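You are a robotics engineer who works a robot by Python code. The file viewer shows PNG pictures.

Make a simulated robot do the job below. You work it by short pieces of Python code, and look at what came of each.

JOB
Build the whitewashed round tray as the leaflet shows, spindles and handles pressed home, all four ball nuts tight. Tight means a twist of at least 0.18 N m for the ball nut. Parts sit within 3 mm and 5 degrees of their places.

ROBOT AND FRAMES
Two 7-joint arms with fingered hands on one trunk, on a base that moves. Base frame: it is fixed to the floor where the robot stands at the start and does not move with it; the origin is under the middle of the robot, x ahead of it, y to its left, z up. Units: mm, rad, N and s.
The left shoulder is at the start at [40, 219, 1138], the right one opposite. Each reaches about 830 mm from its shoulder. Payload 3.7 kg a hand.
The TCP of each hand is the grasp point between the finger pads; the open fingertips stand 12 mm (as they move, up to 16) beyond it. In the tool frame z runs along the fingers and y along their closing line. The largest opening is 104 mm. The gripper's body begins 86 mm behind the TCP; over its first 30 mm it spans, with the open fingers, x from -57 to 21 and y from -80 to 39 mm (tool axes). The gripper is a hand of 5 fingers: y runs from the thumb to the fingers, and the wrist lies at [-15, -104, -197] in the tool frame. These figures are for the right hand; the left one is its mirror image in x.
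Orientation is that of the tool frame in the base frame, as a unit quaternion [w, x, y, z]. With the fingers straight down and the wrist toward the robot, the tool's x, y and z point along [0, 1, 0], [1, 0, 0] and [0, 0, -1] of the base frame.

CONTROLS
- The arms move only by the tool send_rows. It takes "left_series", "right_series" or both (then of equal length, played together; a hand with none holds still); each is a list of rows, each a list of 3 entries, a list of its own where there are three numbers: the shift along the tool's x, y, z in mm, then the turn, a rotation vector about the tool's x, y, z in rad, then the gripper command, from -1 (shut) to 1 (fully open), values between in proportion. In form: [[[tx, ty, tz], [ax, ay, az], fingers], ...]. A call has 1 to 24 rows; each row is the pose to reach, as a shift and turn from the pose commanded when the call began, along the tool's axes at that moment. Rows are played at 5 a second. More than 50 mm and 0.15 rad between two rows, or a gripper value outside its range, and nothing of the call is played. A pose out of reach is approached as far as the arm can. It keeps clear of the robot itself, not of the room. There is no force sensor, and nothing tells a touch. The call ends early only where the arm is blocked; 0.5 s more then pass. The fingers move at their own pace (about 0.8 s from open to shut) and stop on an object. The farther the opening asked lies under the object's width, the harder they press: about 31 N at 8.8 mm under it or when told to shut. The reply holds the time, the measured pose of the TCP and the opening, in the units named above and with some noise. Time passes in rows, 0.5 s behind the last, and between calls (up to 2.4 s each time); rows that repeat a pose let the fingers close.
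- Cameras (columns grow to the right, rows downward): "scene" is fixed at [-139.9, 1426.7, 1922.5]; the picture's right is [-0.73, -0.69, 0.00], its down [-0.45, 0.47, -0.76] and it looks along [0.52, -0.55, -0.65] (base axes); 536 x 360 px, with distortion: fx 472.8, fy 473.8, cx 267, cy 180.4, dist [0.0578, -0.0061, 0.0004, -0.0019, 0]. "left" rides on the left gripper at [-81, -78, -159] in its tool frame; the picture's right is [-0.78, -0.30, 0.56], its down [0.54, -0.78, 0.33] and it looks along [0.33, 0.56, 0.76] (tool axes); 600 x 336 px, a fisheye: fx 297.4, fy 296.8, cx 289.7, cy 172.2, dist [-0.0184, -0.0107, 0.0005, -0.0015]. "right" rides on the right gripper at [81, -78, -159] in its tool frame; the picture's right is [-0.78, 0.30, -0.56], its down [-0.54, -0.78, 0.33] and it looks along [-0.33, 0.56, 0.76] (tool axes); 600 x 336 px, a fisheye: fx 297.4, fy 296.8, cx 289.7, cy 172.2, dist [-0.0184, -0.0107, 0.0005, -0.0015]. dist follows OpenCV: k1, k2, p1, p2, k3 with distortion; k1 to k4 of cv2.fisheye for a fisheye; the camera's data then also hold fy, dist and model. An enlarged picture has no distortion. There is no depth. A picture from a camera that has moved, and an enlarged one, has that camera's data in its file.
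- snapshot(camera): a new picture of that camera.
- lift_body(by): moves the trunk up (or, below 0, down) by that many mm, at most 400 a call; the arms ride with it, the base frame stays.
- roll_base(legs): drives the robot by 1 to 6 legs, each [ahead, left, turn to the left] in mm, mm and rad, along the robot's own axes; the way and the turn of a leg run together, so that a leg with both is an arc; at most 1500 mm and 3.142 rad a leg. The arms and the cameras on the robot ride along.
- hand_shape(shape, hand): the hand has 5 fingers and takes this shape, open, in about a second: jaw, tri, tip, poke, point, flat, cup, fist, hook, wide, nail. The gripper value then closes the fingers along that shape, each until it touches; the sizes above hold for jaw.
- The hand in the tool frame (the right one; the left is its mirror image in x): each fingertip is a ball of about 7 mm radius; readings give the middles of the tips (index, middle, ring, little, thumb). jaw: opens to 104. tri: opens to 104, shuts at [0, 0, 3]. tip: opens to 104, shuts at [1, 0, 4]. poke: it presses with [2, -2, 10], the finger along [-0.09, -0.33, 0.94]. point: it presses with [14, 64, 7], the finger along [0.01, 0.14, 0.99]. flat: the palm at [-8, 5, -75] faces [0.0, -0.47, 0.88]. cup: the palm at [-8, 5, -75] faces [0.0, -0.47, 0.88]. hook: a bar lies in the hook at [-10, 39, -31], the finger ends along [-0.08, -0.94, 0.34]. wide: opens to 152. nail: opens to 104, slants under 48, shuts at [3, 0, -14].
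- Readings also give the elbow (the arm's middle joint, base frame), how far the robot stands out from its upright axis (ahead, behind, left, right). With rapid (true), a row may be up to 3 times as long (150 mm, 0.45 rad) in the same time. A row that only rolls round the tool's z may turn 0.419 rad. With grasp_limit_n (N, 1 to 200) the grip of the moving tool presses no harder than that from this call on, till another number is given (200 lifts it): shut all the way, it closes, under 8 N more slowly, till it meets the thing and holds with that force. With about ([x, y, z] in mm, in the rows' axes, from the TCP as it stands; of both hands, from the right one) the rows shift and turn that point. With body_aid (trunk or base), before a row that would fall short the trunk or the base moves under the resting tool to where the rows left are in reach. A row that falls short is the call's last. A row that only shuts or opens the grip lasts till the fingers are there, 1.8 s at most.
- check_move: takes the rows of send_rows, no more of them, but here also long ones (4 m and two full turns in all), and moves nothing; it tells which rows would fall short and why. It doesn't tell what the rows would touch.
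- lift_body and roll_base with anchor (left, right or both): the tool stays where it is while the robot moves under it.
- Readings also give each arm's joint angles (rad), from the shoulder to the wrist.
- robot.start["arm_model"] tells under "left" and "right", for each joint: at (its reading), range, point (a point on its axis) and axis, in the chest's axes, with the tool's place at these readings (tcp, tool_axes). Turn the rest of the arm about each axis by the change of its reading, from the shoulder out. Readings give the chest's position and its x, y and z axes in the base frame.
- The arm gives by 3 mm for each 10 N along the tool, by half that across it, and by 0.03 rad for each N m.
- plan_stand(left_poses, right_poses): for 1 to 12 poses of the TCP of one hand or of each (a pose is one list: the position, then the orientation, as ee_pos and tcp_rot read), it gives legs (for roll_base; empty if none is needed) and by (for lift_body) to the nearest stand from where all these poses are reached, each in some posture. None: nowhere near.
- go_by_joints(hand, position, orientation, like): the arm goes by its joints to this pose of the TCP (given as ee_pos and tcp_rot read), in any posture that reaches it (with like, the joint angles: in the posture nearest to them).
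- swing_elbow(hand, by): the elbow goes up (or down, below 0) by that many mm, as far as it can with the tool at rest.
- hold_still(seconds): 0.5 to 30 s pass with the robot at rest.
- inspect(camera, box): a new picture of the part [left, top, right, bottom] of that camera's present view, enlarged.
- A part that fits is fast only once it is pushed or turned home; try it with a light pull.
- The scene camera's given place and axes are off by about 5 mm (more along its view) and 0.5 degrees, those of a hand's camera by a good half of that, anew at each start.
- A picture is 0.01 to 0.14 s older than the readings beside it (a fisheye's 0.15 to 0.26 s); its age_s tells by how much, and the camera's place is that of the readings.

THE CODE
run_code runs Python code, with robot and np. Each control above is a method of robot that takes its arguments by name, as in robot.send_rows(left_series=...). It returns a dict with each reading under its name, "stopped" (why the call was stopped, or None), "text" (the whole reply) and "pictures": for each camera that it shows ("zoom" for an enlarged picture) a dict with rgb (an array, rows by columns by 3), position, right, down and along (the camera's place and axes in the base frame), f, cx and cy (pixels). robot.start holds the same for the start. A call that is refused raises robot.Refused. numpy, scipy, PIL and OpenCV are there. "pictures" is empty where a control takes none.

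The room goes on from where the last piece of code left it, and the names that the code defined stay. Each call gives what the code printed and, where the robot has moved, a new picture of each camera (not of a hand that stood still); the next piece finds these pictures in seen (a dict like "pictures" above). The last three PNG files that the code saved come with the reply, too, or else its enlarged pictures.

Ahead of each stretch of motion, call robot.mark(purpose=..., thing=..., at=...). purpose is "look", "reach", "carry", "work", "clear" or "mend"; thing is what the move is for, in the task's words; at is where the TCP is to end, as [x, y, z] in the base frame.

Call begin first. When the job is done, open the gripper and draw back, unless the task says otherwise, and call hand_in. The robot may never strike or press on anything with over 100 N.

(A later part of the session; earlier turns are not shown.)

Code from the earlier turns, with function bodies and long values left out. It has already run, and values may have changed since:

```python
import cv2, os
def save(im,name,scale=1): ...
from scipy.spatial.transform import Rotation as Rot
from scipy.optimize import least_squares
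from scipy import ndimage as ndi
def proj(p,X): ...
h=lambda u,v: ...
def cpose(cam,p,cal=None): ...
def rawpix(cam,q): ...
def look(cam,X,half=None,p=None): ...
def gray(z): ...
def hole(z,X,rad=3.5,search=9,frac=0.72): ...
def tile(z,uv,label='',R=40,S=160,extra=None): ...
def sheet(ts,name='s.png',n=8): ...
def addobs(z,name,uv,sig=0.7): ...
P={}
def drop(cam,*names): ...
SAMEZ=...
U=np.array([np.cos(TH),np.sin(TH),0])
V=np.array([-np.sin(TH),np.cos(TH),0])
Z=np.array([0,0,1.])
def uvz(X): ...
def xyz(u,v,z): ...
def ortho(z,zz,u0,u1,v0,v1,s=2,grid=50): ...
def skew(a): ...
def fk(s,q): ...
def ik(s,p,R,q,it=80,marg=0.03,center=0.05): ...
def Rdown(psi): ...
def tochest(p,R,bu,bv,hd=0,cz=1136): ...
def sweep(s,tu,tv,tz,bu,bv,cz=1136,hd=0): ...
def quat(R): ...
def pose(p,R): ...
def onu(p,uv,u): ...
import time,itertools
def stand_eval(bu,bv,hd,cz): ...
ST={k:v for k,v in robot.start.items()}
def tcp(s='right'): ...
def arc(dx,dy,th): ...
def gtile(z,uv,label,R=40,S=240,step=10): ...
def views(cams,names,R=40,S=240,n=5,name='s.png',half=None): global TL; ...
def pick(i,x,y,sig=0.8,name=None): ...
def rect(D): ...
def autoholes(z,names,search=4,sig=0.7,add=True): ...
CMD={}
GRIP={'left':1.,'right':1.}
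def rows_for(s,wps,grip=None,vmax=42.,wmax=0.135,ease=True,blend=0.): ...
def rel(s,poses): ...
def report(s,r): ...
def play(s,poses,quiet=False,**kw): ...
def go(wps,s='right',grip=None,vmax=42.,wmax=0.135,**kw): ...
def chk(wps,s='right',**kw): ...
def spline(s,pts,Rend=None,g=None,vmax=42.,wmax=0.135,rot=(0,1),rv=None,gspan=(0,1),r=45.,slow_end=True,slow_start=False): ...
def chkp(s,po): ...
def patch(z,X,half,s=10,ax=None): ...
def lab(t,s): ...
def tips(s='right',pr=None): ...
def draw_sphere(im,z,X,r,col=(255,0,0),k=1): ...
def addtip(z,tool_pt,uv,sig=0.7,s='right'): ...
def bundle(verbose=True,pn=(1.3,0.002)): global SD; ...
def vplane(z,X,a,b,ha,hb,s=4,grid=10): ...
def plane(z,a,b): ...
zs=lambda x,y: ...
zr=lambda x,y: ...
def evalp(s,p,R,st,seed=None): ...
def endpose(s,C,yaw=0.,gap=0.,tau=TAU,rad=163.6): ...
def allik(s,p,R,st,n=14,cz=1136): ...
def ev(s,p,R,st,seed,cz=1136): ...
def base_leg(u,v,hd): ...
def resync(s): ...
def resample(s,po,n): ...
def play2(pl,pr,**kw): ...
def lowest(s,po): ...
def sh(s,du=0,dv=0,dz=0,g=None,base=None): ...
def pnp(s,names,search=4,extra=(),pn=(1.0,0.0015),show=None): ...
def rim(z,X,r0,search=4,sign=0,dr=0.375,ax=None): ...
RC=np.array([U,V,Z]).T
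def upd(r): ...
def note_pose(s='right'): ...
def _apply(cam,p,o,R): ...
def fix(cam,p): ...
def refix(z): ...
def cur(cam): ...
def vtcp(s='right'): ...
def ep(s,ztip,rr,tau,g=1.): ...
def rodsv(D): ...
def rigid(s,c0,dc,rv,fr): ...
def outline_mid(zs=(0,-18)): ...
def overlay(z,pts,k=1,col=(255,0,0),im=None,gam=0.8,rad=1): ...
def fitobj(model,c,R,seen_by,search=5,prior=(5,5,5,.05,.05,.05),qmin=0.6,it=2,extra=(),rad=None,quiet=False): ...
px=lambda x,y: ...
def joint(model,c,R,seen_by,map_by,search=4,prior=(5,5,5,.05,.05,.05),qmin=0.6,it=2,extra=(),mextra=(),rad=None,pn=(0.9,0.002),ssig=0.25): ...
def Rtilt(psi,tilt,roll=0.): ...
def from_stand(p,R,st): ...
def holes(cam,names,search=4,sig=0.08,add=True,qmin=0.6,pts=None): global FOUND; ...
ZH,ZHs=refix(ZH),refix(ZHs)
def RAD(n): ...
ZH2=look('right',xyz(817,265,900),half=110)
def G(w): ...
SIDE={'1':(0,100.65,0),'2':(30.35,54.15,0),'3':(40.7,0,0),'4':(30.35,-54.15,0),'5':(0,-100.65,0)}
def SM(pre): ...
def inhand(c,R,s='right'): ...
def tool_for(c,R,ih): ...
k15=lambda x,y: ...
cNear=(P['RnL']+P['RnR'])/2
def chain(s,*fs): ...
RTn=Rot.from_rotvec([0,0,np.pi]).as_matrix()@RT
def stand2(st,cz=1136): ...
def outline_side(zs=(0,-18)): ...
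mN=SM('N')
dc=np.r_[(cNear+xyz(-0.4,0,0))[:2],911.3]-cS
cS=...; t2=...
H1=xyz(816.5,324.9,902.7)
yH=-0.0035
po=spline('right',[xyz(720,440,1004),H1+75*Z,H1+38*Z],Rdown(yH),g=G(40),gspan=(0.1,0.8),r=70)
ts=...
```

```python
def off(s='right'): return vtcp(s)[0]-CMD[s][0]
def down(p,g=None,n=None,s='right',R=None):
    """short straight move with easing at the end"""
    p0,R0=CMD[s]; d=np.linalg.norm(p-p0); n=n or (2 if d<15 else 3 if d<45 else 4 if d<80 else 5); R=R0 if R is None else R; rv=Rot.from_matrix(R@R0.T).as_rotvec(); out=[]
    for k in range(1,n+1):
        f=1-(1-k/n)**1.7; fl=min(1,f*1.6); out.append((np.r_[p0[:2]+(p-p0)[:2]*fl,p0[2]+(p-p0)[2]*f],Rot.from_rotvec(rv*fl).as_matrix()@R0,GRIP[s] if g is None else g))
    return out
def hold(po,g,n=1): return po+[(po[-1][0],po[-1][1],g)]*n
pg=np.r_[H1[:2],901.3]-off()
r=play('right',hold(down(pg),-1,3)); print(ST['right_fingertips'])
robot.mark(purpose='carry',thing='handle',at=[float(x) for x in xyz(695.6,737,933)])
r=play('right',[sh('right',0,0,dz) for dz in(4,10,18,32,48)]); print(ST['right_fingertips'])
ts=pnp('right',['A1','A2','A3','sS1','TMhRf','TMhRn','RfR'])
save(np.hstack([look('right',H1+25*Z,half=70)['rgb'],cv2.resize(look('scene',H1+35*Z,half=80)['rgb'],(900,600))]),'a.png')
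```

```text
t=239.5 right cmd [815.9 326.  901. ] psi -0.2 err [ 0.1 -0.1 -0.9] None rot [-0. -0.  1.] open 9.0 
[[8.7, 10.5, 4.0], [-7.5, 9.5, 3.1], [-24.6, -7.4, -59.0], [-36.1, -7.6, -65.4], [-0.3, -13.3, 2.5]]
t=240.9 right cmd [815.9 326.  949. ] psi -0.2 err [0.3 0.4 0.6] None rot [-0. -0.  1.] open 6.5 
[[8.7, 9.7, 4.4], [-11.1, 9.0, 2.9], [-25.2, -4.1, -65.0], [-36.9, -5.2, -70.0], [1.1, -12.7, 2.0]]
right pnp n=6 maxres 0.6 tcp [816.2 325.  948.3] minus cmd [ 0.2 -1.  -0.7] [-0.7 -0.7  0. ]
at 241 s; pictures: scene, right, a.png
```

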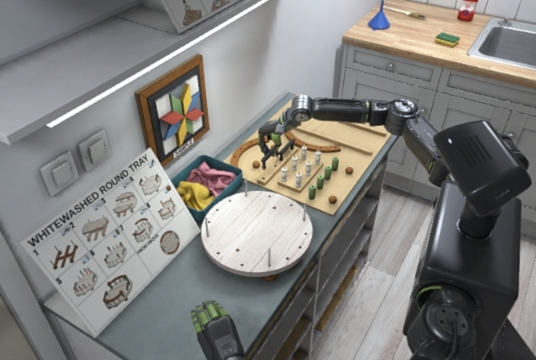

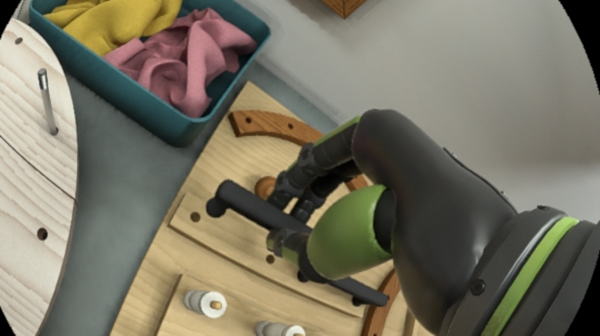

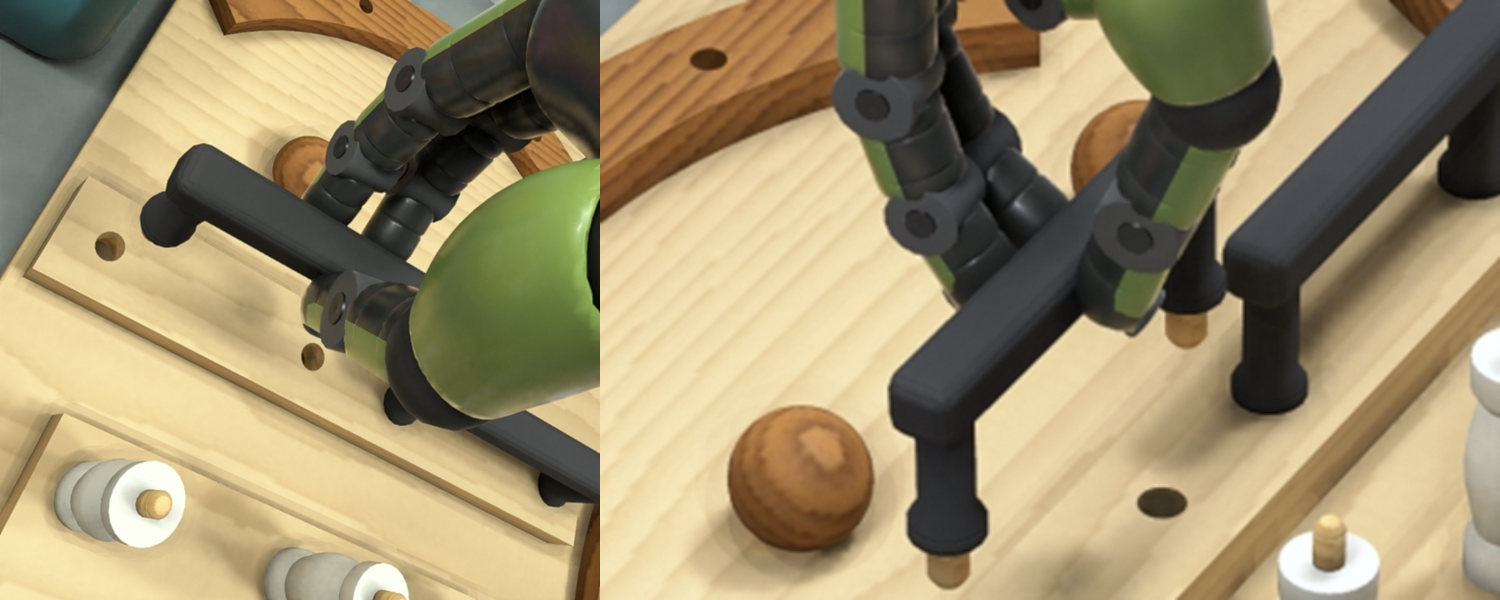

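```python
def silpts(prims,c,R,C):
    """outline points and outward normals (world) of turned pieces, seen from C.
    prim: (name,'cyl',x,y,r,z0,z1) | (name,'bot'|'top',x,y,r,z) | (name,'sph',x,y,r,z)"""
    Cl=R.T@(C-c); pts=[];nrm=[];tag=[]
    for p in prims:
        nm,k,x,y,r=p[:5]; d=Cl[:2]-[x,y]; dh=np.linalg.norm(d); pc=np.arctan2(d[1],d[0]); a=np.arccos(min(1,r/dh)); q=[]
        if k=='cyl':
            for z in np.linspace(p[5],p[6],max(2,int(abs(p[6]-p[5])/0.8))):
                for f in(pc+a,pc-a): n=np.array([np.cos(f),np.sin(f),0]); q.append((np.array([x,y,z])+r*n,n))
        elif k in('bot','top'):
            fs=np.linspace(pc-a*0.9,pc+a*0.9,int(r*3)) if k=='bot' else np.linspace(0,2*np.pi,int(r*6),endpoint=False)
            for f in fs:
                n=np.array([np.cos(f),np.sin(f),0]); X=np.array([x,y,p[5]])+r*n; m=np.cross(np.array([-n[1],n[0],0]),Cl-X); m/=np.linalg.norm(m); q.append((X,m*np.sign(m@n)))
        elif k=='sph':
            o=np.array([x,y,p[5]]); w=Cl-o; D=np.linalg.norm(w); w/=D; e1=np.cross(w,[0,0,1]); e1/=np.linalg.norm(e1); e2=np.cross(w,e1)
            for f in np.linspace(0,2*np.pi,90,endpoint=False):
                n=w*r/D+np.sqrt(1-(r/D)**2)*(np.cos(f)*e1+np.sin(f)*e2)
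                if len(p)<7 or r*n[2]>p[6]: q.append((o+r*n,n))
        for X,n in q:
            w=Cl-X; hid=False
            for b in prims:
                if b[1]=='cyl' and b is not p and abs(w[2])>1e-6:
                    zz=np.linspace(b[5]-0.8,b[6]+0.8,8); t=(zz-X[2])/w[2]; Y=X[:2]+t[:,None]*w[:2]
                    if np.any((t>0.3/np.linalg.norm(w))&(np.hypot(Y[:,0]-b[2],Y[:,1]-b[3])<b[4]-0.15)): hid=True;break
            if not hid: pts.append(X);nrm.append(n);tag.append(nm)
    return np.array(pts),np.array(nrm),tag
def hand_hides(X,C,s='right'):
    """rough test against the thumb and the first two fingers"""
    p,R=vtcp(s); F=np.array(ST[s+'_fingertips']); caps=[]
    for i in(0,1):
        t=F[i]; k=np.array([t[0],max(t[1]+14,0.62*t[1]+22),-14]); m=np.array([t[0]*1.2,max(k[1]+4,0.35*t[1]+31),-36]); caps+=[(t,k,8.5),(k,m,9.5),(m,np.array([t[0]*1.2,18,-78]),11)]
    t=F[4]; k=np.array([0,min(t[1]-11,0.62*t[1]-16),-17]); caps+=[(t,k,9.5),(k,np.array([0,-42,-45]),11),(np.array([0,-42,-50]),np.array([0,-38,-85]),17),(np.array([-12,-5,-95]),np.array([-12,-75,-165]),36)]
    Xl=(X-p)@R; Cl=R.T@(C-p); hid=np.zeros(len(X),bool); D=Cl-Xl; L=np.linalg.norm(D,axis=1); D=D/L[:,None]
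    for a,b,r in caps:
        for f in np.linspace(0,1,7):
            o=a+(b-a)*f; t=np.clip(((o-Xl)*D).sum(1),0,L); hid|=np.linalg.norm(Xl+D*t[:,None]-o,axis=1)<r
    return hid
def silfit(prims,c,R,zs,prior=(2,2,2,.04,.04,.04),searches=(3,1.6,0.8),mask=True,name='a.png',half=None,verbose=True,S=400,base=None):
    c=np.array(c,float); c0,R0=(c.copy(),R.copy()) if base is None else base
    Gs=[np.log(ndi.gaussian_filter(z['rgb'].astype(float),(0.8,0.8,0))+12) for z in zs]; x=np.r_[RC.T@(c-c0),RC.T@Rot.from_matrix(R@R0.T).as_rotvec()]
    for sr in searches:
        ob=[]
        for vi,(z,g) in enumerate(zip(zs,Gs)):
            m,n,tag=silpts(prims,c,R,z['position'])
            if len(m)==0: continue
            X=m@R.T+c; N=n@R.T; t=np.arange(-sr,sr+.01,0.05); uv=proj(z,X[:,None,:]+t[None,:,None]*N[:,None,:]); H,W=g.shape[:2]
            ok=(uv[...,0].min(1)>1)&(uv[...,0].max(1)<W-2)&(uv[...,1].min(1)>1)&(uv[...,1].max(1)<H-2)
            if mask: ok&=~hand_hides(X,z['position'])
            d=np.sqrt(sum(ndi.gaussian_filter1d(ndi.map_coordinates(g[...,k],[uv[...,1],uv[...,0]],order=3,mode='nearest'),2,axis=1,order=1)**2 for k in range(3)))/0.05
            j=(d*np.exp(-t**2/2/(sr*0.9)**2)).argmax(1); st=d[np.arange(len(m)),j]
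            for i in np.nonzero(ok&(j>1)&(j<len(t)-2)&(st>0.08))[0]: ob.append((vi,m[i],N[i],X[i]+t[j[i]]*N[i],tag[i],st[i]))
        if len(ob)<8: print('too few edges'); return c,R
        M=np.array([o[1] for o in ob]); N=np.array([o[2] for o in ob]); E=np.array([o[3] for o in ob]); vi=np.array([o[0] for o in ob])
        sg=np.array([(0.35 if zs[o[0]]['cam']=='scene' else 0.25)*(1 if o[5]>0.25 else 1.8) for o in ob])
        def res(x):
            Rn=Rot.from_rotvec(RC@x[3:]).as_matrix()@R0; return np.r_[x/np.array(prior)*2.5,((E-(M@Rn.T+c0+RC@x[:3]))*N).sum(1)/sg]
        f=least_squares(res,x,loss='cauchy' if sr<2 else 'soft_l1',f_scale=1.2,x_scale=prior); x=f.x; R=Rot.from_rotvec(RC@x[3:]).as_matrix()@R0; c=c0+RC@x[:3]
    e=f.fun[6:]*sg; sd=np.sqrt(np.diag(np.linalg.inv(f.jac.T@f.jac)))*2.5
    if verbose:
        print('fit',uvz(c).round(2),'tilt(u,v) mrad',(uvz(R[:,2])[:2]*1000).round(0),'x-axis deg %.2f'%np.degrees(np.arctan2(R[:,0]@V,R[:,0]@U)),'sd',sd[:3].round(2),(sd[3:]*1000).round(0))
        if verbose>1:
          for k,z in enumerate(zs):
            tg=np.array([o[4] for o in ob]); print('  ',z['cam'],{str(t):(int(((vi==k)&(tg==t)).sum()),float(np.median(e[(vi==k)&(tg==t)]).round(2))) for t in dict.fromkeys(tg[vi==k])})
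    if name:
        ims=[]; ctr=M.mean(0)@R.T+c
        for k,z in enumerate(zs):
            allp=proj(z,silpts(prims,c,R,z['position'])[0]@R.T+c); lo,hi=allp.min(0),allp.max(0); cen=(lo+hi)/2; kk=S/((hi-lo).max()*1.35)
            A=np.array([[kk,0,S/2-cen[0]*kk],[0,kk,S/2-cen[1]*kk]]); im=cv2.warpAffine(np.ascontiguousarray(z['rgb']),A,(S,S),flags=cv2.INTER_CUBIC); im=(255*(im/255.)**0.75).astype(np.uint8)
            for i in np.nonzero(vi==k)[0]:
                uv=(proj(z,M[i]@R.T+c)-cen)*kk+S/2; cv2.circle(im,(int(round(uv[0])),int(round(uv[1]))),1,(0,255,0) if abs(e[i])<0.4 else (255,0,0),-1)
            ims.append(im)
        save(np.hstack(ims),name)
    return c,R
def HANDLE(L=12.,rf=7.,rp=5.3):
    o=[]
    for x in(-40,40): o+=[('pin','cyl',x,0,4,-L+2,-1),('tip','bot',x,0,3.,-L),('foot','cyl',x,0,rf,0.6,2.6),('fb','bot',x,0,rf,0),('post','cyl',x,0,rp,8,22)]
    return o
RH0=Rot.from_rotvec([0,0,yH+np.pi/2]).as_matrix()@RC; cH=np.r_[H1[:2],863.6+48]
zs=[look('scene',cH),look('right',cH,half=62)]
cH,RH=silfit(HANDLE(),cH,RH0,zs,prior=(2,1.5,1.5,.03,.05,.04),verbose=2,S=550)
```

```text
fit [813.89 323.8  914.2 ] tilt(u,v) mrad [-4. 40.] x-axis deg 88.17 sd [0.28 0.34 0.42] [ 6. 19.  5.]
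   scene {'pin': (23, -0.21), 'tip': (14, -0.22), 'foot': (6, -0.04), 'fb': (35, 0.0), 'post': (34, -0.25)}
   right {'foot': (4, -0.58), 'fb': (20, 0.1), 'post': (29, 0.17)}
at 241 s; pictures: a.png
```

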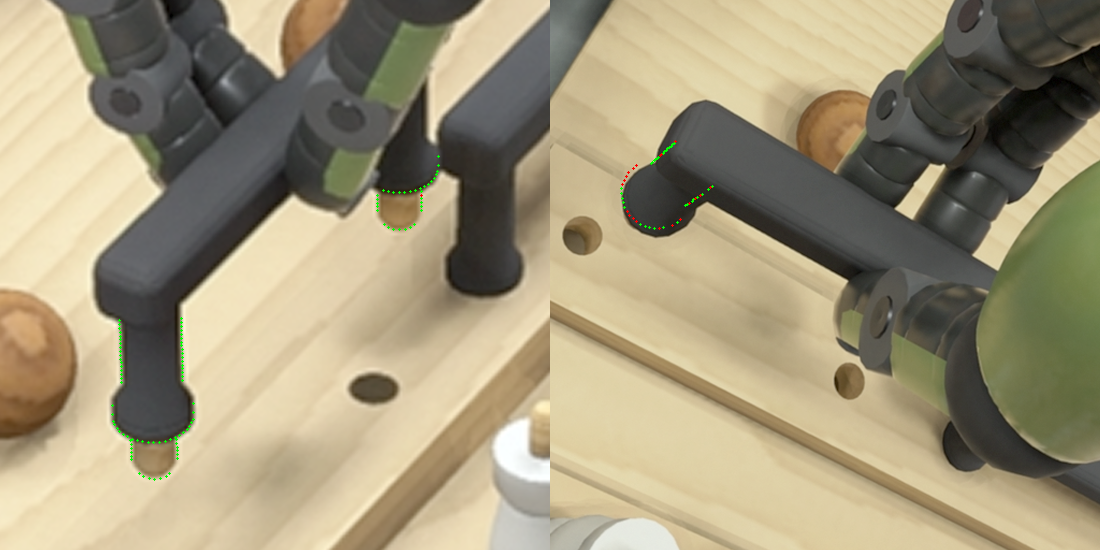

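```python
_silpts=silpts
def silpts(prims,c,R,C):
    m,n,tag=_silpts([p for p in prims if p[1]!='bar'],c,R,C); Cl=R.T@(C-c)
    for p in prims:
        if p[1]!='bar': continue
        nm,_,rr,hx,hy,z0,z1=p
        if len(m):
            w=Cl-m; hid=np.zeros(len(m),bool)
            for zz in np.linspace(z0-1,z1+1,6):
                t=(zz-m[:,2])/w[:,2]; Y=m[:,:2]+t[:,None]*w[:,:2]; hid|=(t>0)&(np.abs(Y[:,0])<hx+0.7)&(np.abs(Y[:,1])<hy+0.7)
            m,n,tag=m[~hid],n[~hid],[t for t,k in zip(tag,hid) if not k]
        A=[];B=[]
        for ax,ho,samples in((1,hy,np.arange(-hx+4,hx-3.9,1.5)),(0,hx,np.arange(-hy+2.5,hy-2.4,0.7))):
            cc=np.array([Cl[ax],Cl[2]]); best={}
            for o in [np.array([a*(ho-rr),b]) for a in(-1,1) for b in(z0+rr,z1-rr)]:
                d=cc-o; D=np.linalg.norm(d); pc=np.arctan2(d[1],d[0])
                for sg in(-1,1):
                    f=pc+sg*np.arccos(rr/D); nn=np.array([np.cos(f),np.sin(f)]); X=o+rr*nn; v=X-cc; v0=np.array([0,(z0+z1)/2])-cc; ang=np.arctan2(v0[0]*v[1]-v0[1]*v[0],v0@v)
                    for key,val in(('lo',-ang),('hi',ang)):
                        if key not in best or val>best[key][0]: best[key]=(val,X,nn)
            for _,X,nn in best.values():
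                for s_ in samples:
                    q=np.zeros(3);w=np.zeros(3); q[1-ax]=s_;q[ax]=X[0];q[2]=X[1]; w[ax]=nn[0];w[2]=nn[1]; A.append(q);B.append(w)
        m=np.vstack([m.reshape(-1,3),A]);n=np.vstack([n.reshape(-1,3),B]);tag=list(tag)+[nm]*len(A)
    return m,n,tag
def coarse(prims,c,R,zs,rng_=(4,4,3),step=0.5,mask=True):
    """grid search of the position by edge strength along the outline"""
    offs=np.array(np.meshgrid(*[np.arange(-a,a+.01,step) for a in rng_],indexing='ij')).reshape(3,-1).T@RC.T; tot=np.zeros(len(offs))
    for z in zs:
        m,n,tag=silpts(prims,c,R,z['position'])
        if len(m)==0: continue
        X=m@R.T+c; N=n@R.T; ok=~hand_hides(X,z['position']) if mask else np.ones(len(X),bool); X,N=X[ok][::2],N[ok][::2]
        if len(X)<4: continue
        s=z['f']/((c-z['position'])@z['along']); g=np.log(ndi.gaussian_filter(z['rgb'].astype(float),(max(0.8,0.35*s),)*2+(0,))+12); gy,gx=np.gradient(g,axis=(0,1))
        n2=proj(z,X+0.1*N)-proj(z,X); n2/=np.linalg.norm(n2,axis=1)[:,None]; uv=np.round(proj(z,X[None]+offs[:,None])).astype(int); H,W=g.shape[:2]; u_,v_=np.clip(uv[...,0],0,W-1),np.clip(uv[...,1],0,H-1)
        e=np.linalg.norm(gx[v_,u_]*n2[None,:,0:1]+gy[v_,u_]*n2[None,:,1:2],axis=2)*s; tot+=np.minimum(e,0.5).mean(1)*np.sqrt(len(X))
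    return c+offs[tot.argmax()]
def HANDLE(L=12.,rf=7.,rp=5.2):
    o=[('bar','bar',2.,49.,7.,29.2,39.2)]
    for x in(-40,40): o+=[('pin','cyl',x,0,3.9,-L+2,-1),('tip','bot',x,0,2.9,-L),('foot','cyl',x,0,rf,0.6,2.2),('fb','bot',x,0,rf,0),('post','cyl',x,0,rp,8,26)]
    return o
RH1=Rot.from_rotvec([0,0,-0.025]).as_matrix()@RH0
cH=coarse(HANDLE(),np.r_[H1[:2],863.6+48],RH1,zs); print(uvz(cH))
cH,RH=silfit(HANDLE(),cH,RH1,zs,prior=(2,2,2,.05,.05,.04),verbose=2,S=550)
```

```text
[813.5 323.4 912.6]
fit [814.29 322.91 913.32] tilt(u,v) mrad [-27.  45.] x-axis deg 88.06 sd [0.23 0.3  0.37] [5. 6. 4.]
   scene {'pin': (23, -0.16), 'tip': (12, -0.12), 'foot': (6, 0.02), 'fb': (35, -0.09), 'post': (34, -0.21), 'bar': (96, 0.1)}
   right {'foot': (4, 0.13), 'fb': (21, 0.27), 'post': (8, 0.61), 'bar': (74, -0.06)}
at 241 s; pictures: a.png
```

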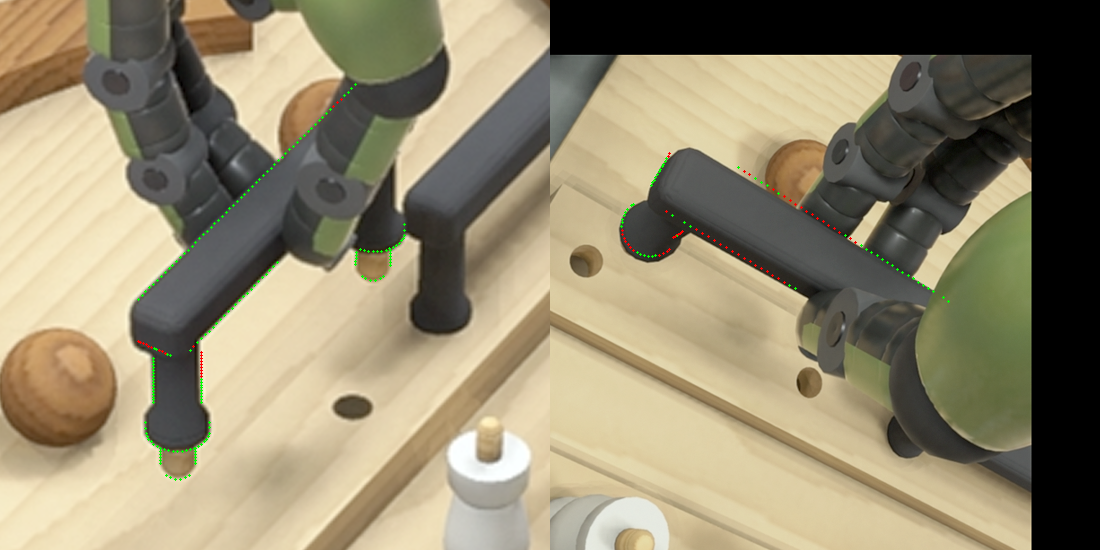

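```python
def coarse(prims,c,R,zs,rng_=(4,4,3),step=0.6,mask=True,rots=((0,0,0),)):
    offs=np.array(np.meshgrid(*[np.arange(-a,a+.01,step) for a in rng_],indexing='ij')).reshape(3,-1).T@RC.T; pre=[]
    for z in zs:
        m,n,tag=silpts(prims,c,R,z['position'])
        if len(m)==0: continue
        ok=~hand_hides(m@R.T+c,z['position']) if mask else np.ones(len(m),bool); m,n=m[ok][::2],n[ok][::2]
        if len(m)<4: continue
        s=z['f']/((c-z['position'])@z['along']); g=np.log(ndi.gaussian_filter(z['rgb'].astype(float),(max(0.8,0.4*s),)*2+(0,))+12); gy,gx=np.gradient(g.astype(np.float32),axis=(0,1)); pre.append((z,m,n,s,gx,gy))
    best=None
    for rv in rots:
        Rn=Rot.from_rotvec(RC@np.array(rv,float)).as_matrix()@R; tot=np.zeros(len(offs))
        for z,m,n,s,gx,gy in pre:
            X=m@Rn.T+c; N=n@Rn.T; u0=proj(z,X); n2=proj(z,X+0.1*N)-u0; n2/=np.linalg.norm(n2,axis=1)[:,None]
            uv=np.round(proj(z,X[None]+offs[:,None])).astype(int); H,W=gx.shape[:2]; u_,v_=np.clip(uv[...,0],0,W-1),np.clip(uv[...,1],0,H-1)
            e=np.linalg.norm(gx[v_,u_]*n2[None,:,0:1]+gy[v_,u_]*n2[None,:,1:2],axis=2)*s; tot+=np.minimum(e,1.2).mean(1)*np.sqrt(len(X))
        if best is None or tot.max()>best[0]: best=(tot.max(),c+offs[tot.argmax()],Rn,rv)
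    return best[1],best[2]
t=time.time(); cH,RH=coarse(HANDLE(),cH,RH0,zs,rng_=(3,3,3),rots=list(itertools.product((-.04,0,.04),(-.05,0,.05),(-.1,-.075,-.05,-.025,0,.025)))); print(uvz(cH),time.time()-t)
cH,RH=silfit(HANDLE(),cH,RH,zs,prior=(2,2,2,.05,.05,.04),verbose=2,S=550)
```

```text
[814.29 322.91 913.92] 3.8155019283294678
fit [814.3  322.91 913.35] tilt(u,v) mrad [-29.  45.] x-axis deg 88.07 sd [0.23 0.3  0.37] [5. 6. 4.]
   scene {'pin': (23, -0.15), 'tip': (12, -0.1), 'foot': (6, 0.01), 'fb': (35, -0.09), 'post': (34, -0.2), 'bar': (95, 0.09)}
   right {'foot': (4, 0.13), 'fb': (21, 0.29), 'post': (8, 0.62), 'bar': (75, -0.07)}
at 241 s; pictures: a.png
```

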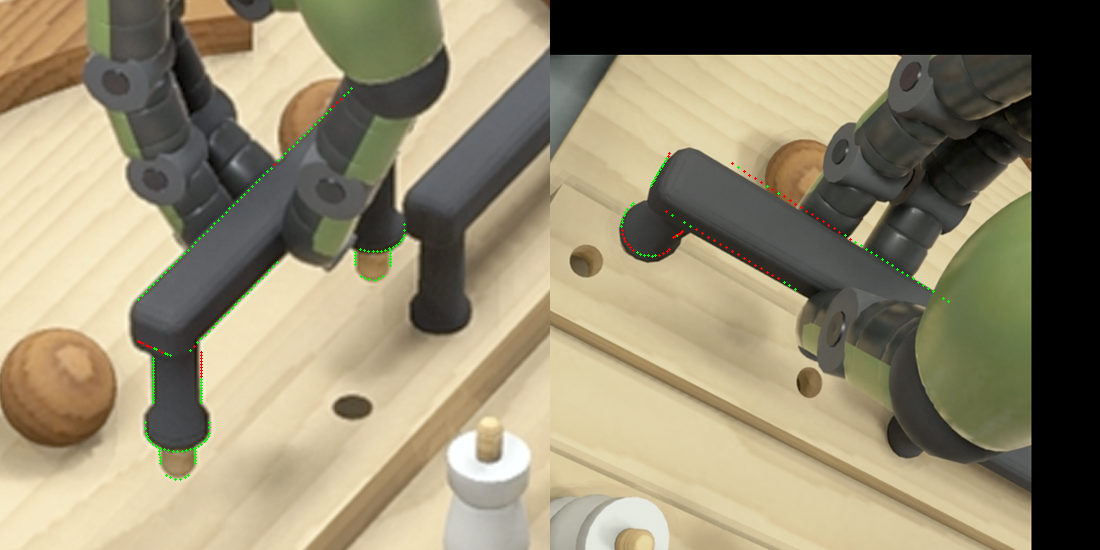

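```python
zs=[refix(z) for z in zs]
save(np.vstack([(255*(ortho(z,950.5,790,840,270,390,s=8,grid=10)/255.)**0.6) for z in zs]),'a.png')
for z in zs:
    for v in(364.9,284.9):
        f=rim(z,xyz(816.5,v,863.6),4.4,3); print(z['cam'],uvz(f[0]),round(f[1],2),round(f[2],2))
```

```text
Traceback (most recent call last):
  File "code100", line 6, in <module>
    f=rim(z,xyz(816.5,v,863.6),4.4,3); print(z['cam'],uvz(f[0]),round(f[1],2),round(f[2],2))
                                                          ~^^^
TypeError: 'NoneType' object is not subscriptable
at 241 s; pictures: a.png
```

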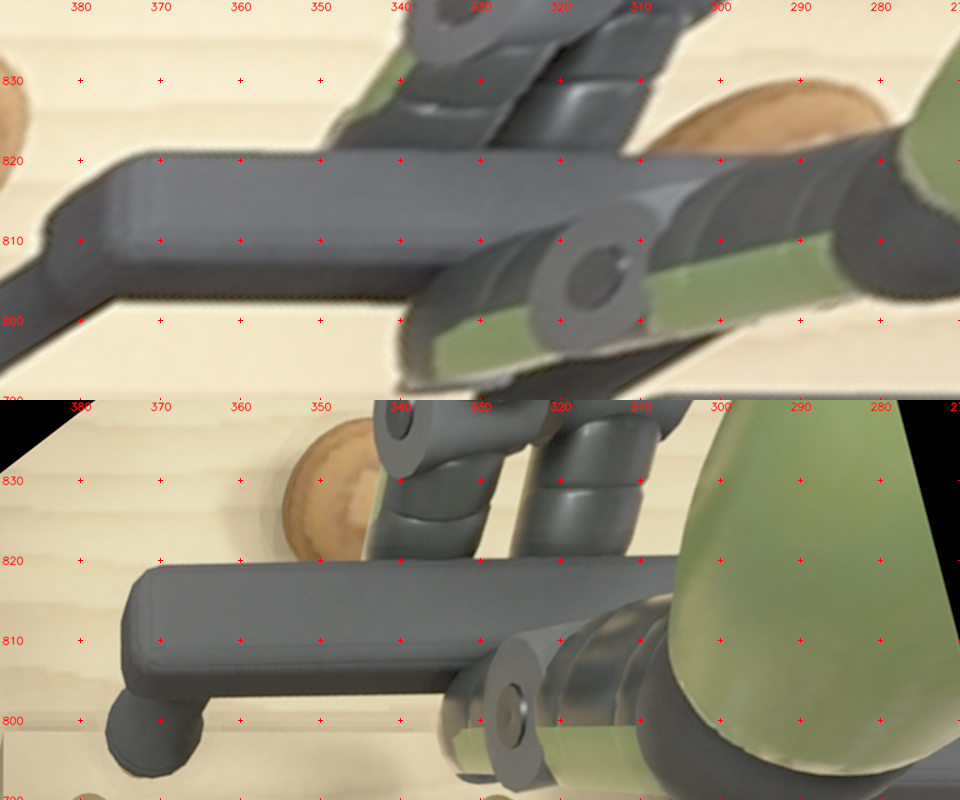

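```python
def rest(t=0.5): return upd(robot.hold_still(seconds=t))
rest(); print(ST['right_fingertips']); ts=pnp('right',['A1','A2','A3','sS1','TMhRf','TMhRn','RfR'])
zs=[look('scene',cH),look('right',cH,half=62)]
cH,RH=coarse(HANDLE(),np.r_[H1[:2],863.6+48]-2*U,RH0,zs,rng_=(3,3,3),rots=list(itertools.product((-.04,0,.04),(-.05,0,.05),(-.05,-.025,0,.025,.05))))
cH,RH=silfit(HANDLE(),cH,RH,zs,prior=(2,2,2,.05,.05,.04),verbose=2,S=550)
```

```text
[[10.0, 10.1, 3.8], [-9.4, 8.5, 2.8], [-24.9, -4.2, -66.4], [-36.9, -5.2, -70.0], [1.8, -12.7, 2.5]]
right pnp n=6 maxres 0.8 tcp [816.2 325.2 948.9] minus cmd [ 0.3 -0.8 -0.1] [-0.7  0.2  0.7]
fit [814.25 323.16 912.25] tilt(u,v) mrad [ 4. 61.] x-axis deg 83.95 sd [0.2  0.23 0.34] [5. 5. 3.]
   scene {'pin': (24, -0.1), 'tip': (12, -0.17), 'foot': (6, 0.11), 'fb': (39, -0.06), 'post': (37, -0.12), 'bar': (76, 0.06)}
   right {'foot': (4, 0.23), 'fb': (21, -0.01), 'post': (10, 0.27), 'bar': (68, 0.14)}
at 241 s; pictures: scene, a.png
```

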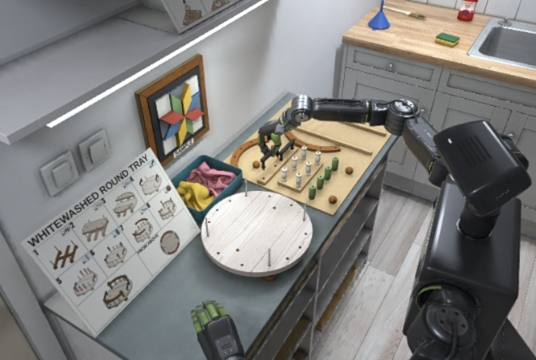

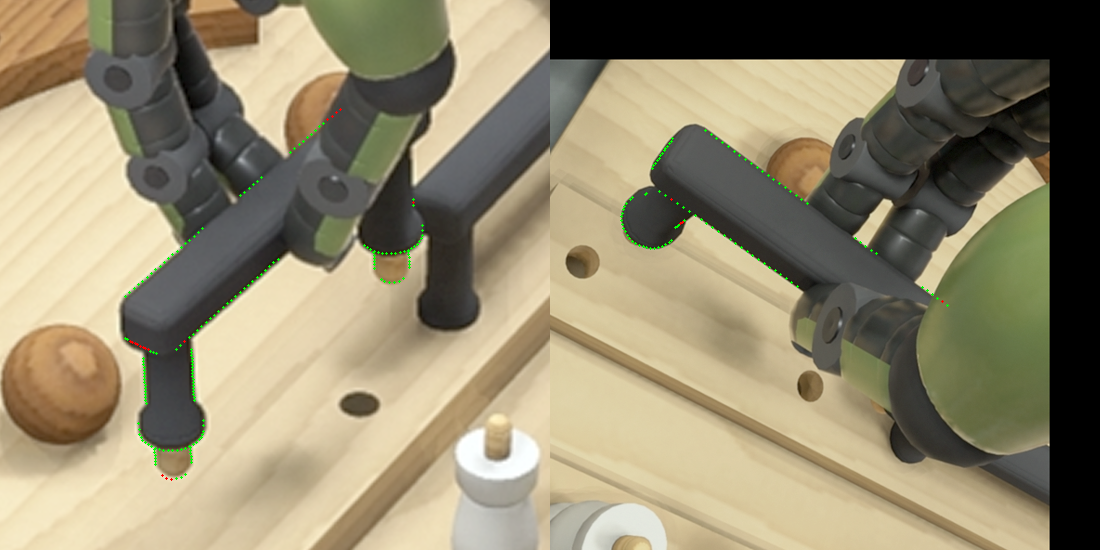

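```python
for i in range(2):
    rest(1.0); print(ST['clock'],ST['right_fingertips'],ST['right_opening']); ts=pnp('right',['A1','A2','A3','sS1','TMhRf','TMhRn','RfR'])
    zs=[look('scene',cH),look('right',cH,half=62)]
    cH,RH=coarse(HANDLE(),cH,RH,zs,rng_=(2.4,2.4,1.8),rots=list(itertools.product((-.05,0,.05),(-.05,0,.05),(-.09,-.06,-.03,0,.03,.06,.09))))
    cH,RH=silfit(HANDLE(),cH,RH,zs,prior=(2,2,2,.05,.05,.04),verbose=1,S=450)
```

```text
242.4 [[10.0, 10.1, 3.8], [-9.4, 8.5, 2.8], [-24.9, -4.2, -66.4], [-36.9, -5.2, -70.0], [0.9, -14.5, 3.5]] 5.9
right pnp n=6 maxres 0.7 tcp [816.  325.2 948.7] minus cmd [ 0.1 -0.8 -0.3] [-1.   0.2  0.7]
fit [813.9  323.43 912.32] tilt(u,v) mrad [-6. 59.] x-axis deg 84.95 sd [0.19 0.22 0.37] [5. 6. 3.]
243.4 [[10.1, 9.6, 3.6], [-9.4, 8.5, 2.8], [-24.9, -4.2, -66.4], [-36.9, -5.2, -70.0], [-0.1, -14.1, 2.7]] 5.5
right pnp n=6 maxres 0.7 tcp [816.1 325.2 948.7] minus cmd [ 0.1 -0.8 -0.3] [-0.5  0.4  0.7]
fit [813.95 323.15 912.43] tilt(u,v) mrad [-12.  54.] x-axis deg 87.12 sd [0.2  0.22 0.36] [5. 6. 3.]
at 243 s; pictures: scene, a.png
```

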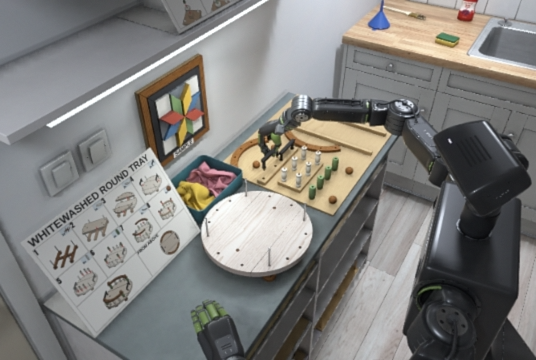

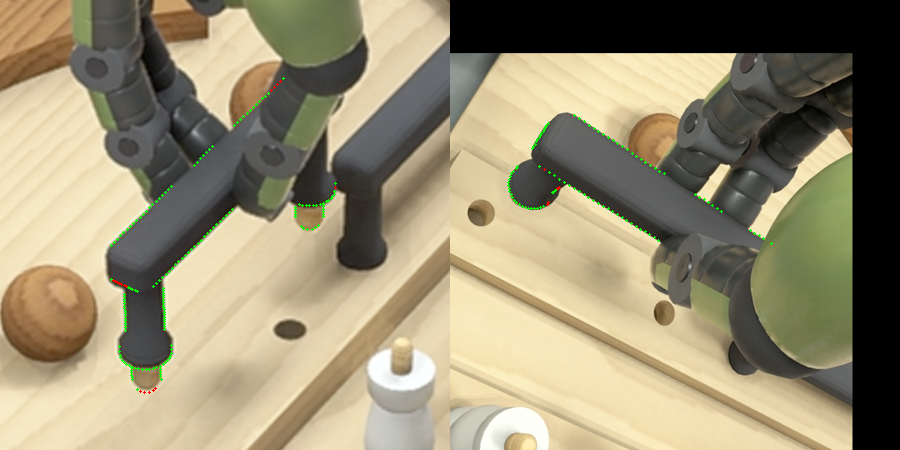

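```python
for i in range(5):
    rest(1.5); print(ST['clock'],ST['right_fingertips'][:2],ST['right_fingertips'][4],ST['right_opening']); ts=pnp('right',['A1','A3','sS1','TMhRn'])
    zs=[look('scene',cH),look('right',cH,half=62)]
    cH,RH=coarse(HANDLE(),cH,RH,zs,rng_=(1.8,1.8,1.2),rots=list(itertools.product((0,),(-.04,0,.04),(-.06,-.03,0,.03,.06))))
    cH,RH=silfit(HANDLE(),cH,RH,zs,prior=(2,2,2,.05,.05,.04),verbose=1,S=300)
```

```text
244.9 [[10.1, 9.6, 3.6], [-9.4, 8.5, 2.8]] [-0.1, -14.1, 2.7] 5.5
right pnp n=3 maxres 0.3 tcp [816.  325.2 948.7] minus cmd [ 0.1 -0.8 -0.3] [-0.8  0.4  0.7]
fit [813.95 323.2  912.45] tilt(u,v) mrad [-13.  53.] x-axis deg 87.17 sd [0.2  0.22 0.37] [5. 6. 3.]
246.4 [[10.4, 8.1, 2.7], [-9.0, 8.5, 3.3]] [-1.4, -14.1, 2.8] 5.4
right pnp n=3 maxres 0.3 tcp [816.  325.2 948.7] minus cmd [ 0.1 -0.8 -0.3] [-0.8  0.4  0.7]
fit [814.14 322.98 912.52] tilt(u,v) mrad [-24.  41.] x-axis deg 90.65 sd [0.23 0.23 0.38] [5. 5. 4.]
247.9 [[10.4, 8.1, 2.7], [-8.9, 8.4, 4.2]] [-1.4, -14.1, 2.8] 5.4
right pnp n=3 maxres 0.3 tcp [816.  325.2 948.7] minus cmd [ 0.1 -0.8 -0.3] [-0.8  0.4  0.7]
fit [814.12 322.98 912.51] tilt(u,v) mrad [-28.  39.] x-axis deg 91.23 sd [0.22 0.23 0.39] [5. 5. 4.]
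249.4 [[10.4, 8.1, 2.7], [-9.4, 9.0, 2.9]] [-1.4, -14.1, 2.8] 5.7
right pnp n=3 maxres 0.3 tcp [816.  325.2 948.7] minus cmd [ 0.1 -0.8 -0.3] [-0.8  0.4  0.7]
fit [814.15 323.25 912.73] tilt(u,v) mrad [-30.  41.] x-axis deg 91.63 sd [0.22 0.23 0.4 ] [6. 5. 4.]
250.9 [[9.0, 7.9, 3.1], [-7.7, 8.1, 2.8]] [0.0, -13.9, 2.8] 5.7
right pnp n=3 maxres 0.3 tcp [816.  325.2 948.7] minus cmd [ 0.1 -0.8 -0.3] [-0.8  0.4  0.7]
fit [814.33 323.31 912.38] tilt(u,v) mrad [-33.  49.] x-axis deg 89.59 sd [0.21 0.23 0.39] [5. 6. 4.]
at 251 s; pictures: scene, a.png
```

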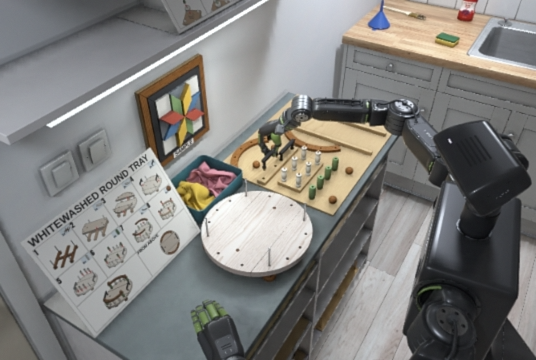

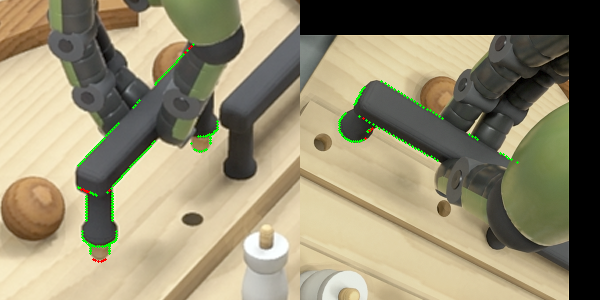

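```python
IH=inhand(cH,RH); print(IH[0])
def htarget(a,b):
    d=P[a]-P[b]; return (P[a]+P[b])/2,Rot.from_rotvec([0,0,np.arctan2(d@V,d@U)]).as_matrix()@RC
cHT,RHT=htarget('TMhLn','TMhLf'); pt,Rt=tool_for(cHT+17*Z,RHT,IH); print(uvz(pt),uvz(Rt[:,2]))
po=spline('right',[CMD['right'][0]+xyz(-15,20,80),pt+xyz(0,-130,82),pt+xyz(0,0,55),pt],Rt,rot=(0.1,0.8),r=70); print(np.array([uvz(p[0]) for p in po]).round()[::2])
if chkp('right',po):
    r=play('right',po); rest(); print(ST['right_joint angles'])
    ts=pnp('right',['TN3','TN4','TMdL','RnL','TMhLn','TF2','TMhLf'])+pnp('left',['TMdL','TN4','TN3','TF2'],search=2.5); sheet(ts,n=12)
    p,R=vtcp(); cH,RH=p+R@IH[0],R@IH[1]
    zs=[look('scene',cH+10*Z),look('right',cH,half=62),look('left',cH+10*Z,half=62)]
    cH,RH=coarse(HANDLE(),cH,RH,zs,rng_=(2.4,2.4,1.8),rots=list(itertools.product((-.04,0,.04),(-.04,0,.04),(-.06,-.03,0,.03,.06))))
    cH,RH=silfit(HANDLE(),cH,RH,zs,prior=(2,2,2,.05,.05,.04),verbose=2,S=450)
    print('want',uvz(cHT),'pins off',[uvz(cH+RH@[x,0,-12]-cHT-RHT@[x,0,0]).round(1) for x in(-40,40)])
```

```text
[-1.85 -1.7  36.37]
[695.5  739.81 948.89] [-0.05 -0.03 -1.  ]
[[ 808.  337.  987.]
 [ 788.  380. 1027.]
 [ 765.  436. 1030.]
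 [ 742.  493. 1030.]
 [ 719.  550. 1030.]
 [ 702.  609. 1028.]
 [ 696.  669. 1019.]
 [ 696.  735.  988.]
 [ 696.  740.  949.]]
17 rows: every row is in reach
t=255.4 right cmd [695.5 739.8 948.9] psi 90.1 err [-0.2 -1.6  0.7] None rot [ 4. -3. -1.] open 5.7 
[1.525, 0.14, -1.393, 0.904, 1.857, -1.225, -0.716]
right pnp n=4 maxres 0.9 tcp [696.1 738.  949.4] minus cmd [ 0.6 -1.8  0.5] [ 1.2 -3.7 -0.2]
left pnp n=1 maxres 0.0 tcp [549.  978.8 992.1] minus cmd [-0.  -0.3 -0.8] [-0.5  0.6 -2.4]
fit [696.55 735.14 912.16] tilt(u,v) mrad [17. 13.] x-axis deg -179.30 sd [0.13 0.13 0.11] [5. 2. 2.]
   scene {'pin': (12, -0.13), 'tip': (8, -0.26), 'fb': (29, 0.01), 'foot': (4, 0.03), 'post': (27, -0.06), 'bar': (57, 0.18)}
   right {'foot': (4, 0.25), 'fb': (21, 0.02), 'post': (6, 0.38), 'bar': (69, -0.02)}
   left {'pin': (36, -0.03), 'tip': (16, -0.25), 'foot': (8, 0.27), 'fb': (42, -0.03), 'post': (77, 0.13), 'bar': (61, 0.36)}
want [695.61 736.91 895.56] pins off [array([ 0.7, -1.3,  3.9]), array([ 0.7, -2.5,  5.3])]
at 256 s; pictures: scene, right, s.png, a.png
```

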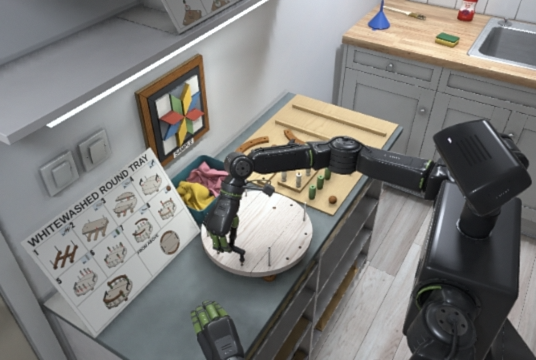

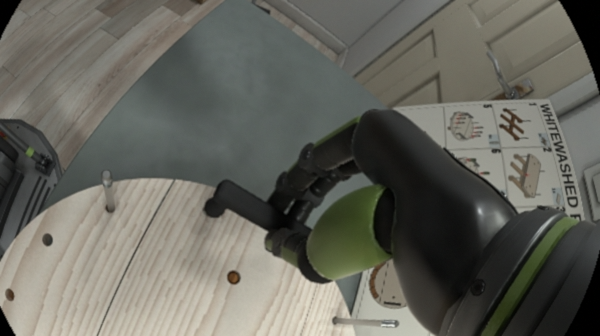

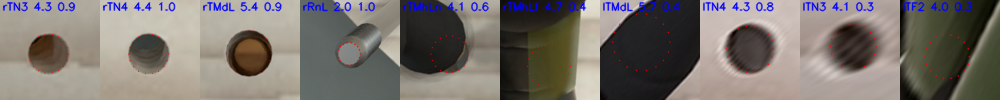

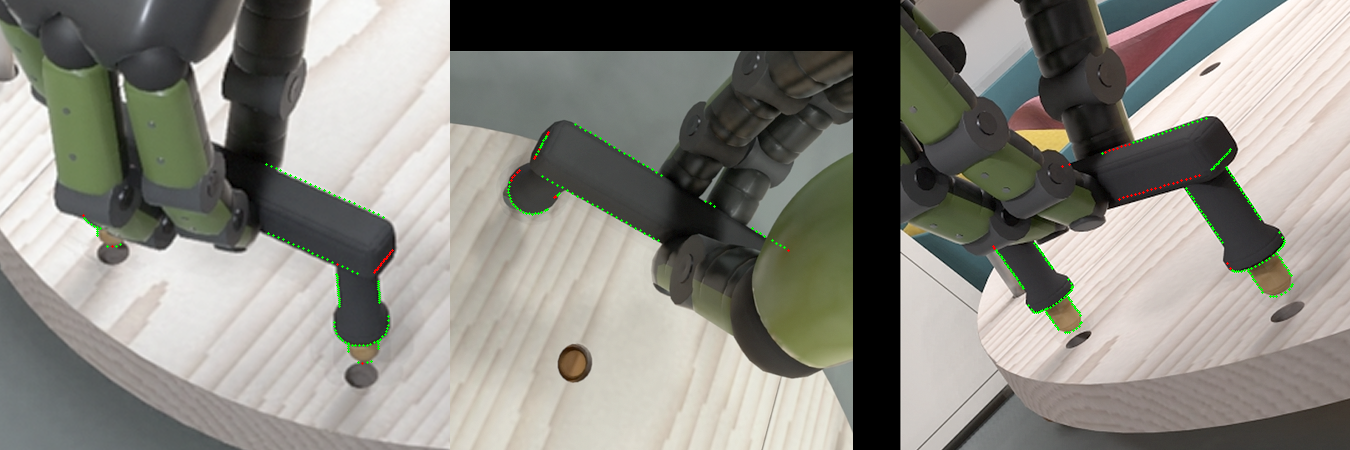

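```python
def hfit(c,R,cams=('scene','right','left'),wide=True,S=400,verbose=1):
    global zs
    zs=[look('scene',c+10*Z) if k=='scene' else look(k,c+(10*Z if k=='left' else 0),half=62) for k in cams]
    if wide: c,R=coarse(HANDLE(),c,R,zs,rng_=(2.4,2.4,3),rots=list(itertools.product((-.04,0,.04),(-.04,0,.04),(-.05,-.025,0,.025,.05))))
    c,R=silfit(HANDLE(),c,R,zs,prior=(2,2,2,.05,.05,.04),verbose=verbose,S=S)
    print('pins off',[uvz(c+R@[x,0,-12]-cHT-RHT@[x,0,0]).round(1) for x in(-40,40)]); return c,R
rv=Rot.from_matrix(RHT@RH.T).as_rotvec(); dc=cHT+8*Z-cH
r=play('right',rigid('right',cH,dc,rv,[(1,0.2),(1,0.45),(1,0.72),(1,1)]))
ts=pnp('right',['TN3','TN4','TMdL','RnL']); cH,RH=hfit(cHT+9*Z,RHT)
```

```text
t=257.2 right cmd [694.  741.1 940.3] psi 89.2 err [ 0.  -1.3  1.3] None rot [-1.  1.  6.] open 6.0 
right pnp n=4 maxres 1.1 tcp [694.2 739.4 942.4] minus cmd [ 0.2 -1.7  2.1] [-4.1 -0.9  6. ]
fit [695.42 736.61 905.19] tilt(u,v) mrad [-23.  13.] x-axis deg 178.94 sd [0.16 0.17 0.12] [6. 3. 2.]
pins off [array([ 0.1, -1.1, -1.4]), array([ 0.1,  0.2, -3.3])]
at 257 s; pictures: scene, right, a.png
```

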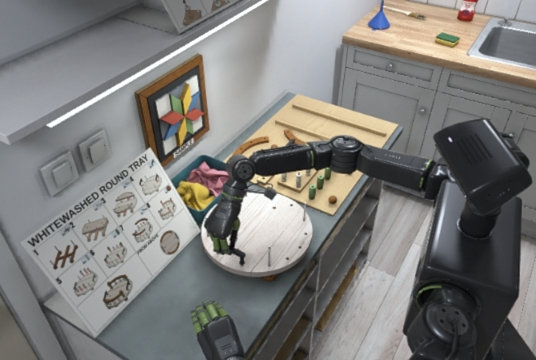

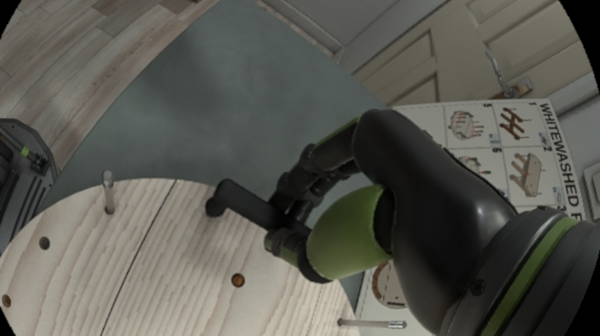

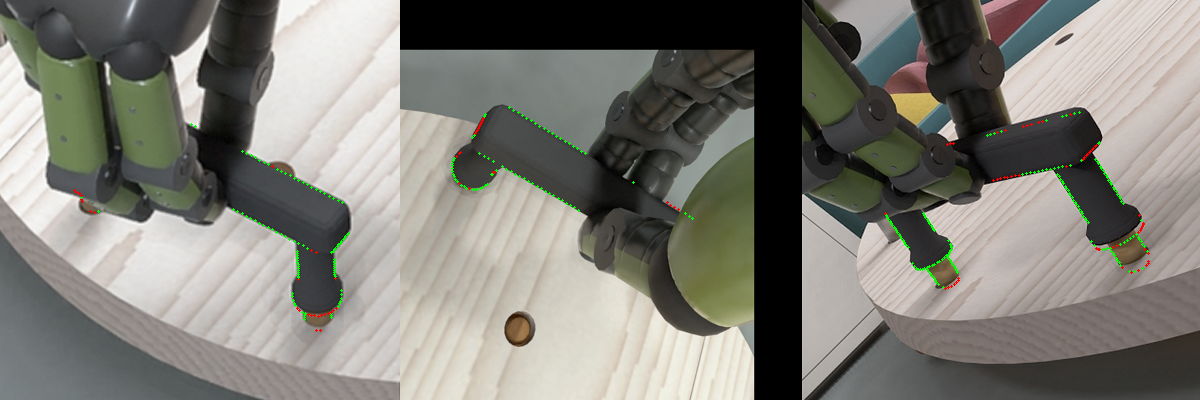

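```python
_silpts2=silpts; FLOOR=[-1e9]
def silpts(prims,c,R,C):
    m,n,tag=_silpts2(prims,c,R,C)
    if len(m)==0: return m,n,tag
    ok=(m@R.T+c)[:,2]>FLOOR[0]; return m[ok],n[ok],[t for t,k in zip(tag,ok) if k]
FLOOR[0]=896.3
cH,RH=hfit(cHT+10.5*Z,RHT,S=300)
def crop(z,X,half,S=400,gam=0.75):
    s=z['f']/((X-z['position'])@z['along']); c=proj(z,X); k=S/2/(half*s); A=np.array([[k,0,S/2-c[0]*k],[0,k,S/2-c[1]*k]])
    return (255*(cv2.warpAffine(np.ascontiguousarray(z['rgb']),A,(S,S),flags=cv2.INTER_CUBIC)/255.)**gam).astype(np.uint8)
def close(items,name='b.png',half=18,S=330):
    ims=[]
    for cam,X in items:
        z=look(cam,X)
        if z is not None: ims.append(crop(z,X,half,S))
    save(np.hstack(ims),name)
close([(k,P[n]+4*Z) for k in('left','scene') for n in('TMhLf','TMhLn')])
```

```text
fit [695.34 736.68 905.14] tilt(u,v) mrad [-21.  10.] x-axis deg 178.92 sd [0.14 0.16 0.12] [6. 3. 2.]
pins off [array([-0. , -1. , -1.5]), array([ 0. ,  0.3, -3.3])]
at 257 s; pictures: a.png, b.png
```

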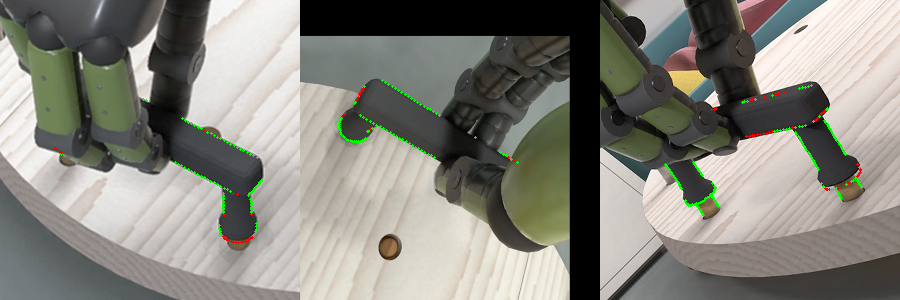

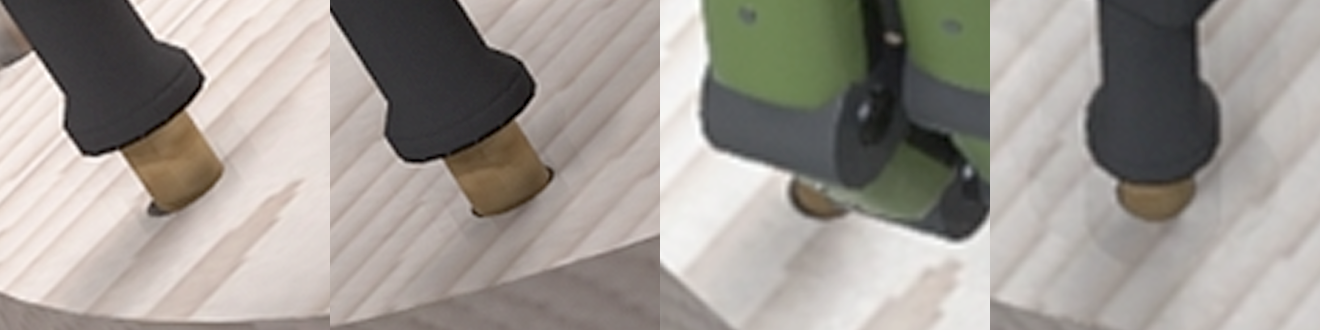

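```python
robot.mark(purpose='work',thing='handle',at=[float(x) for x in CMD['right'][0]-12*Z])
piv=P['TMhLn']+10*Z
r=play('right',rigid('right',piv,xyz(0,0.2,-6),np.array([0,0,0.014]),[(1,0.1),(1,0.4),(1,0.7),(1,1)]))
ts=pnp('right',['TN3','TN4','TMdL','RnL']); cH,RH=hfit(cHT+7*Z,RHT,S=300)
close([(k,P[n]+4*Z) for k in('left','scene') for n in('TMhLf','TMhLn')])
```

```text
t=258.3 right cmd [693.9 741.9 934.3] psi 90.0 err [-0.8 -1.5  1.1] None rot [-1.  3.  0.] open 6.0 
right pnp n=4 maxres 0.9 tcp [694.1 740.3 936.2] minus cmd [ 0.2 -1.6  1.9] [-0.6  1.5  0.3]
fit [695.46 737.5  898.81] tilt(u,v) mrad [-30.  12.] x-axis deg 179.76 sd [0.12 0.16 0.11] [6. 3. 2.]
pins off [array([ 0.2,  0.4, -7.5]), array([ 0.2,  0.5, -9.9])]
at 258 s; pictures: scene, right, a.png, b.png
```

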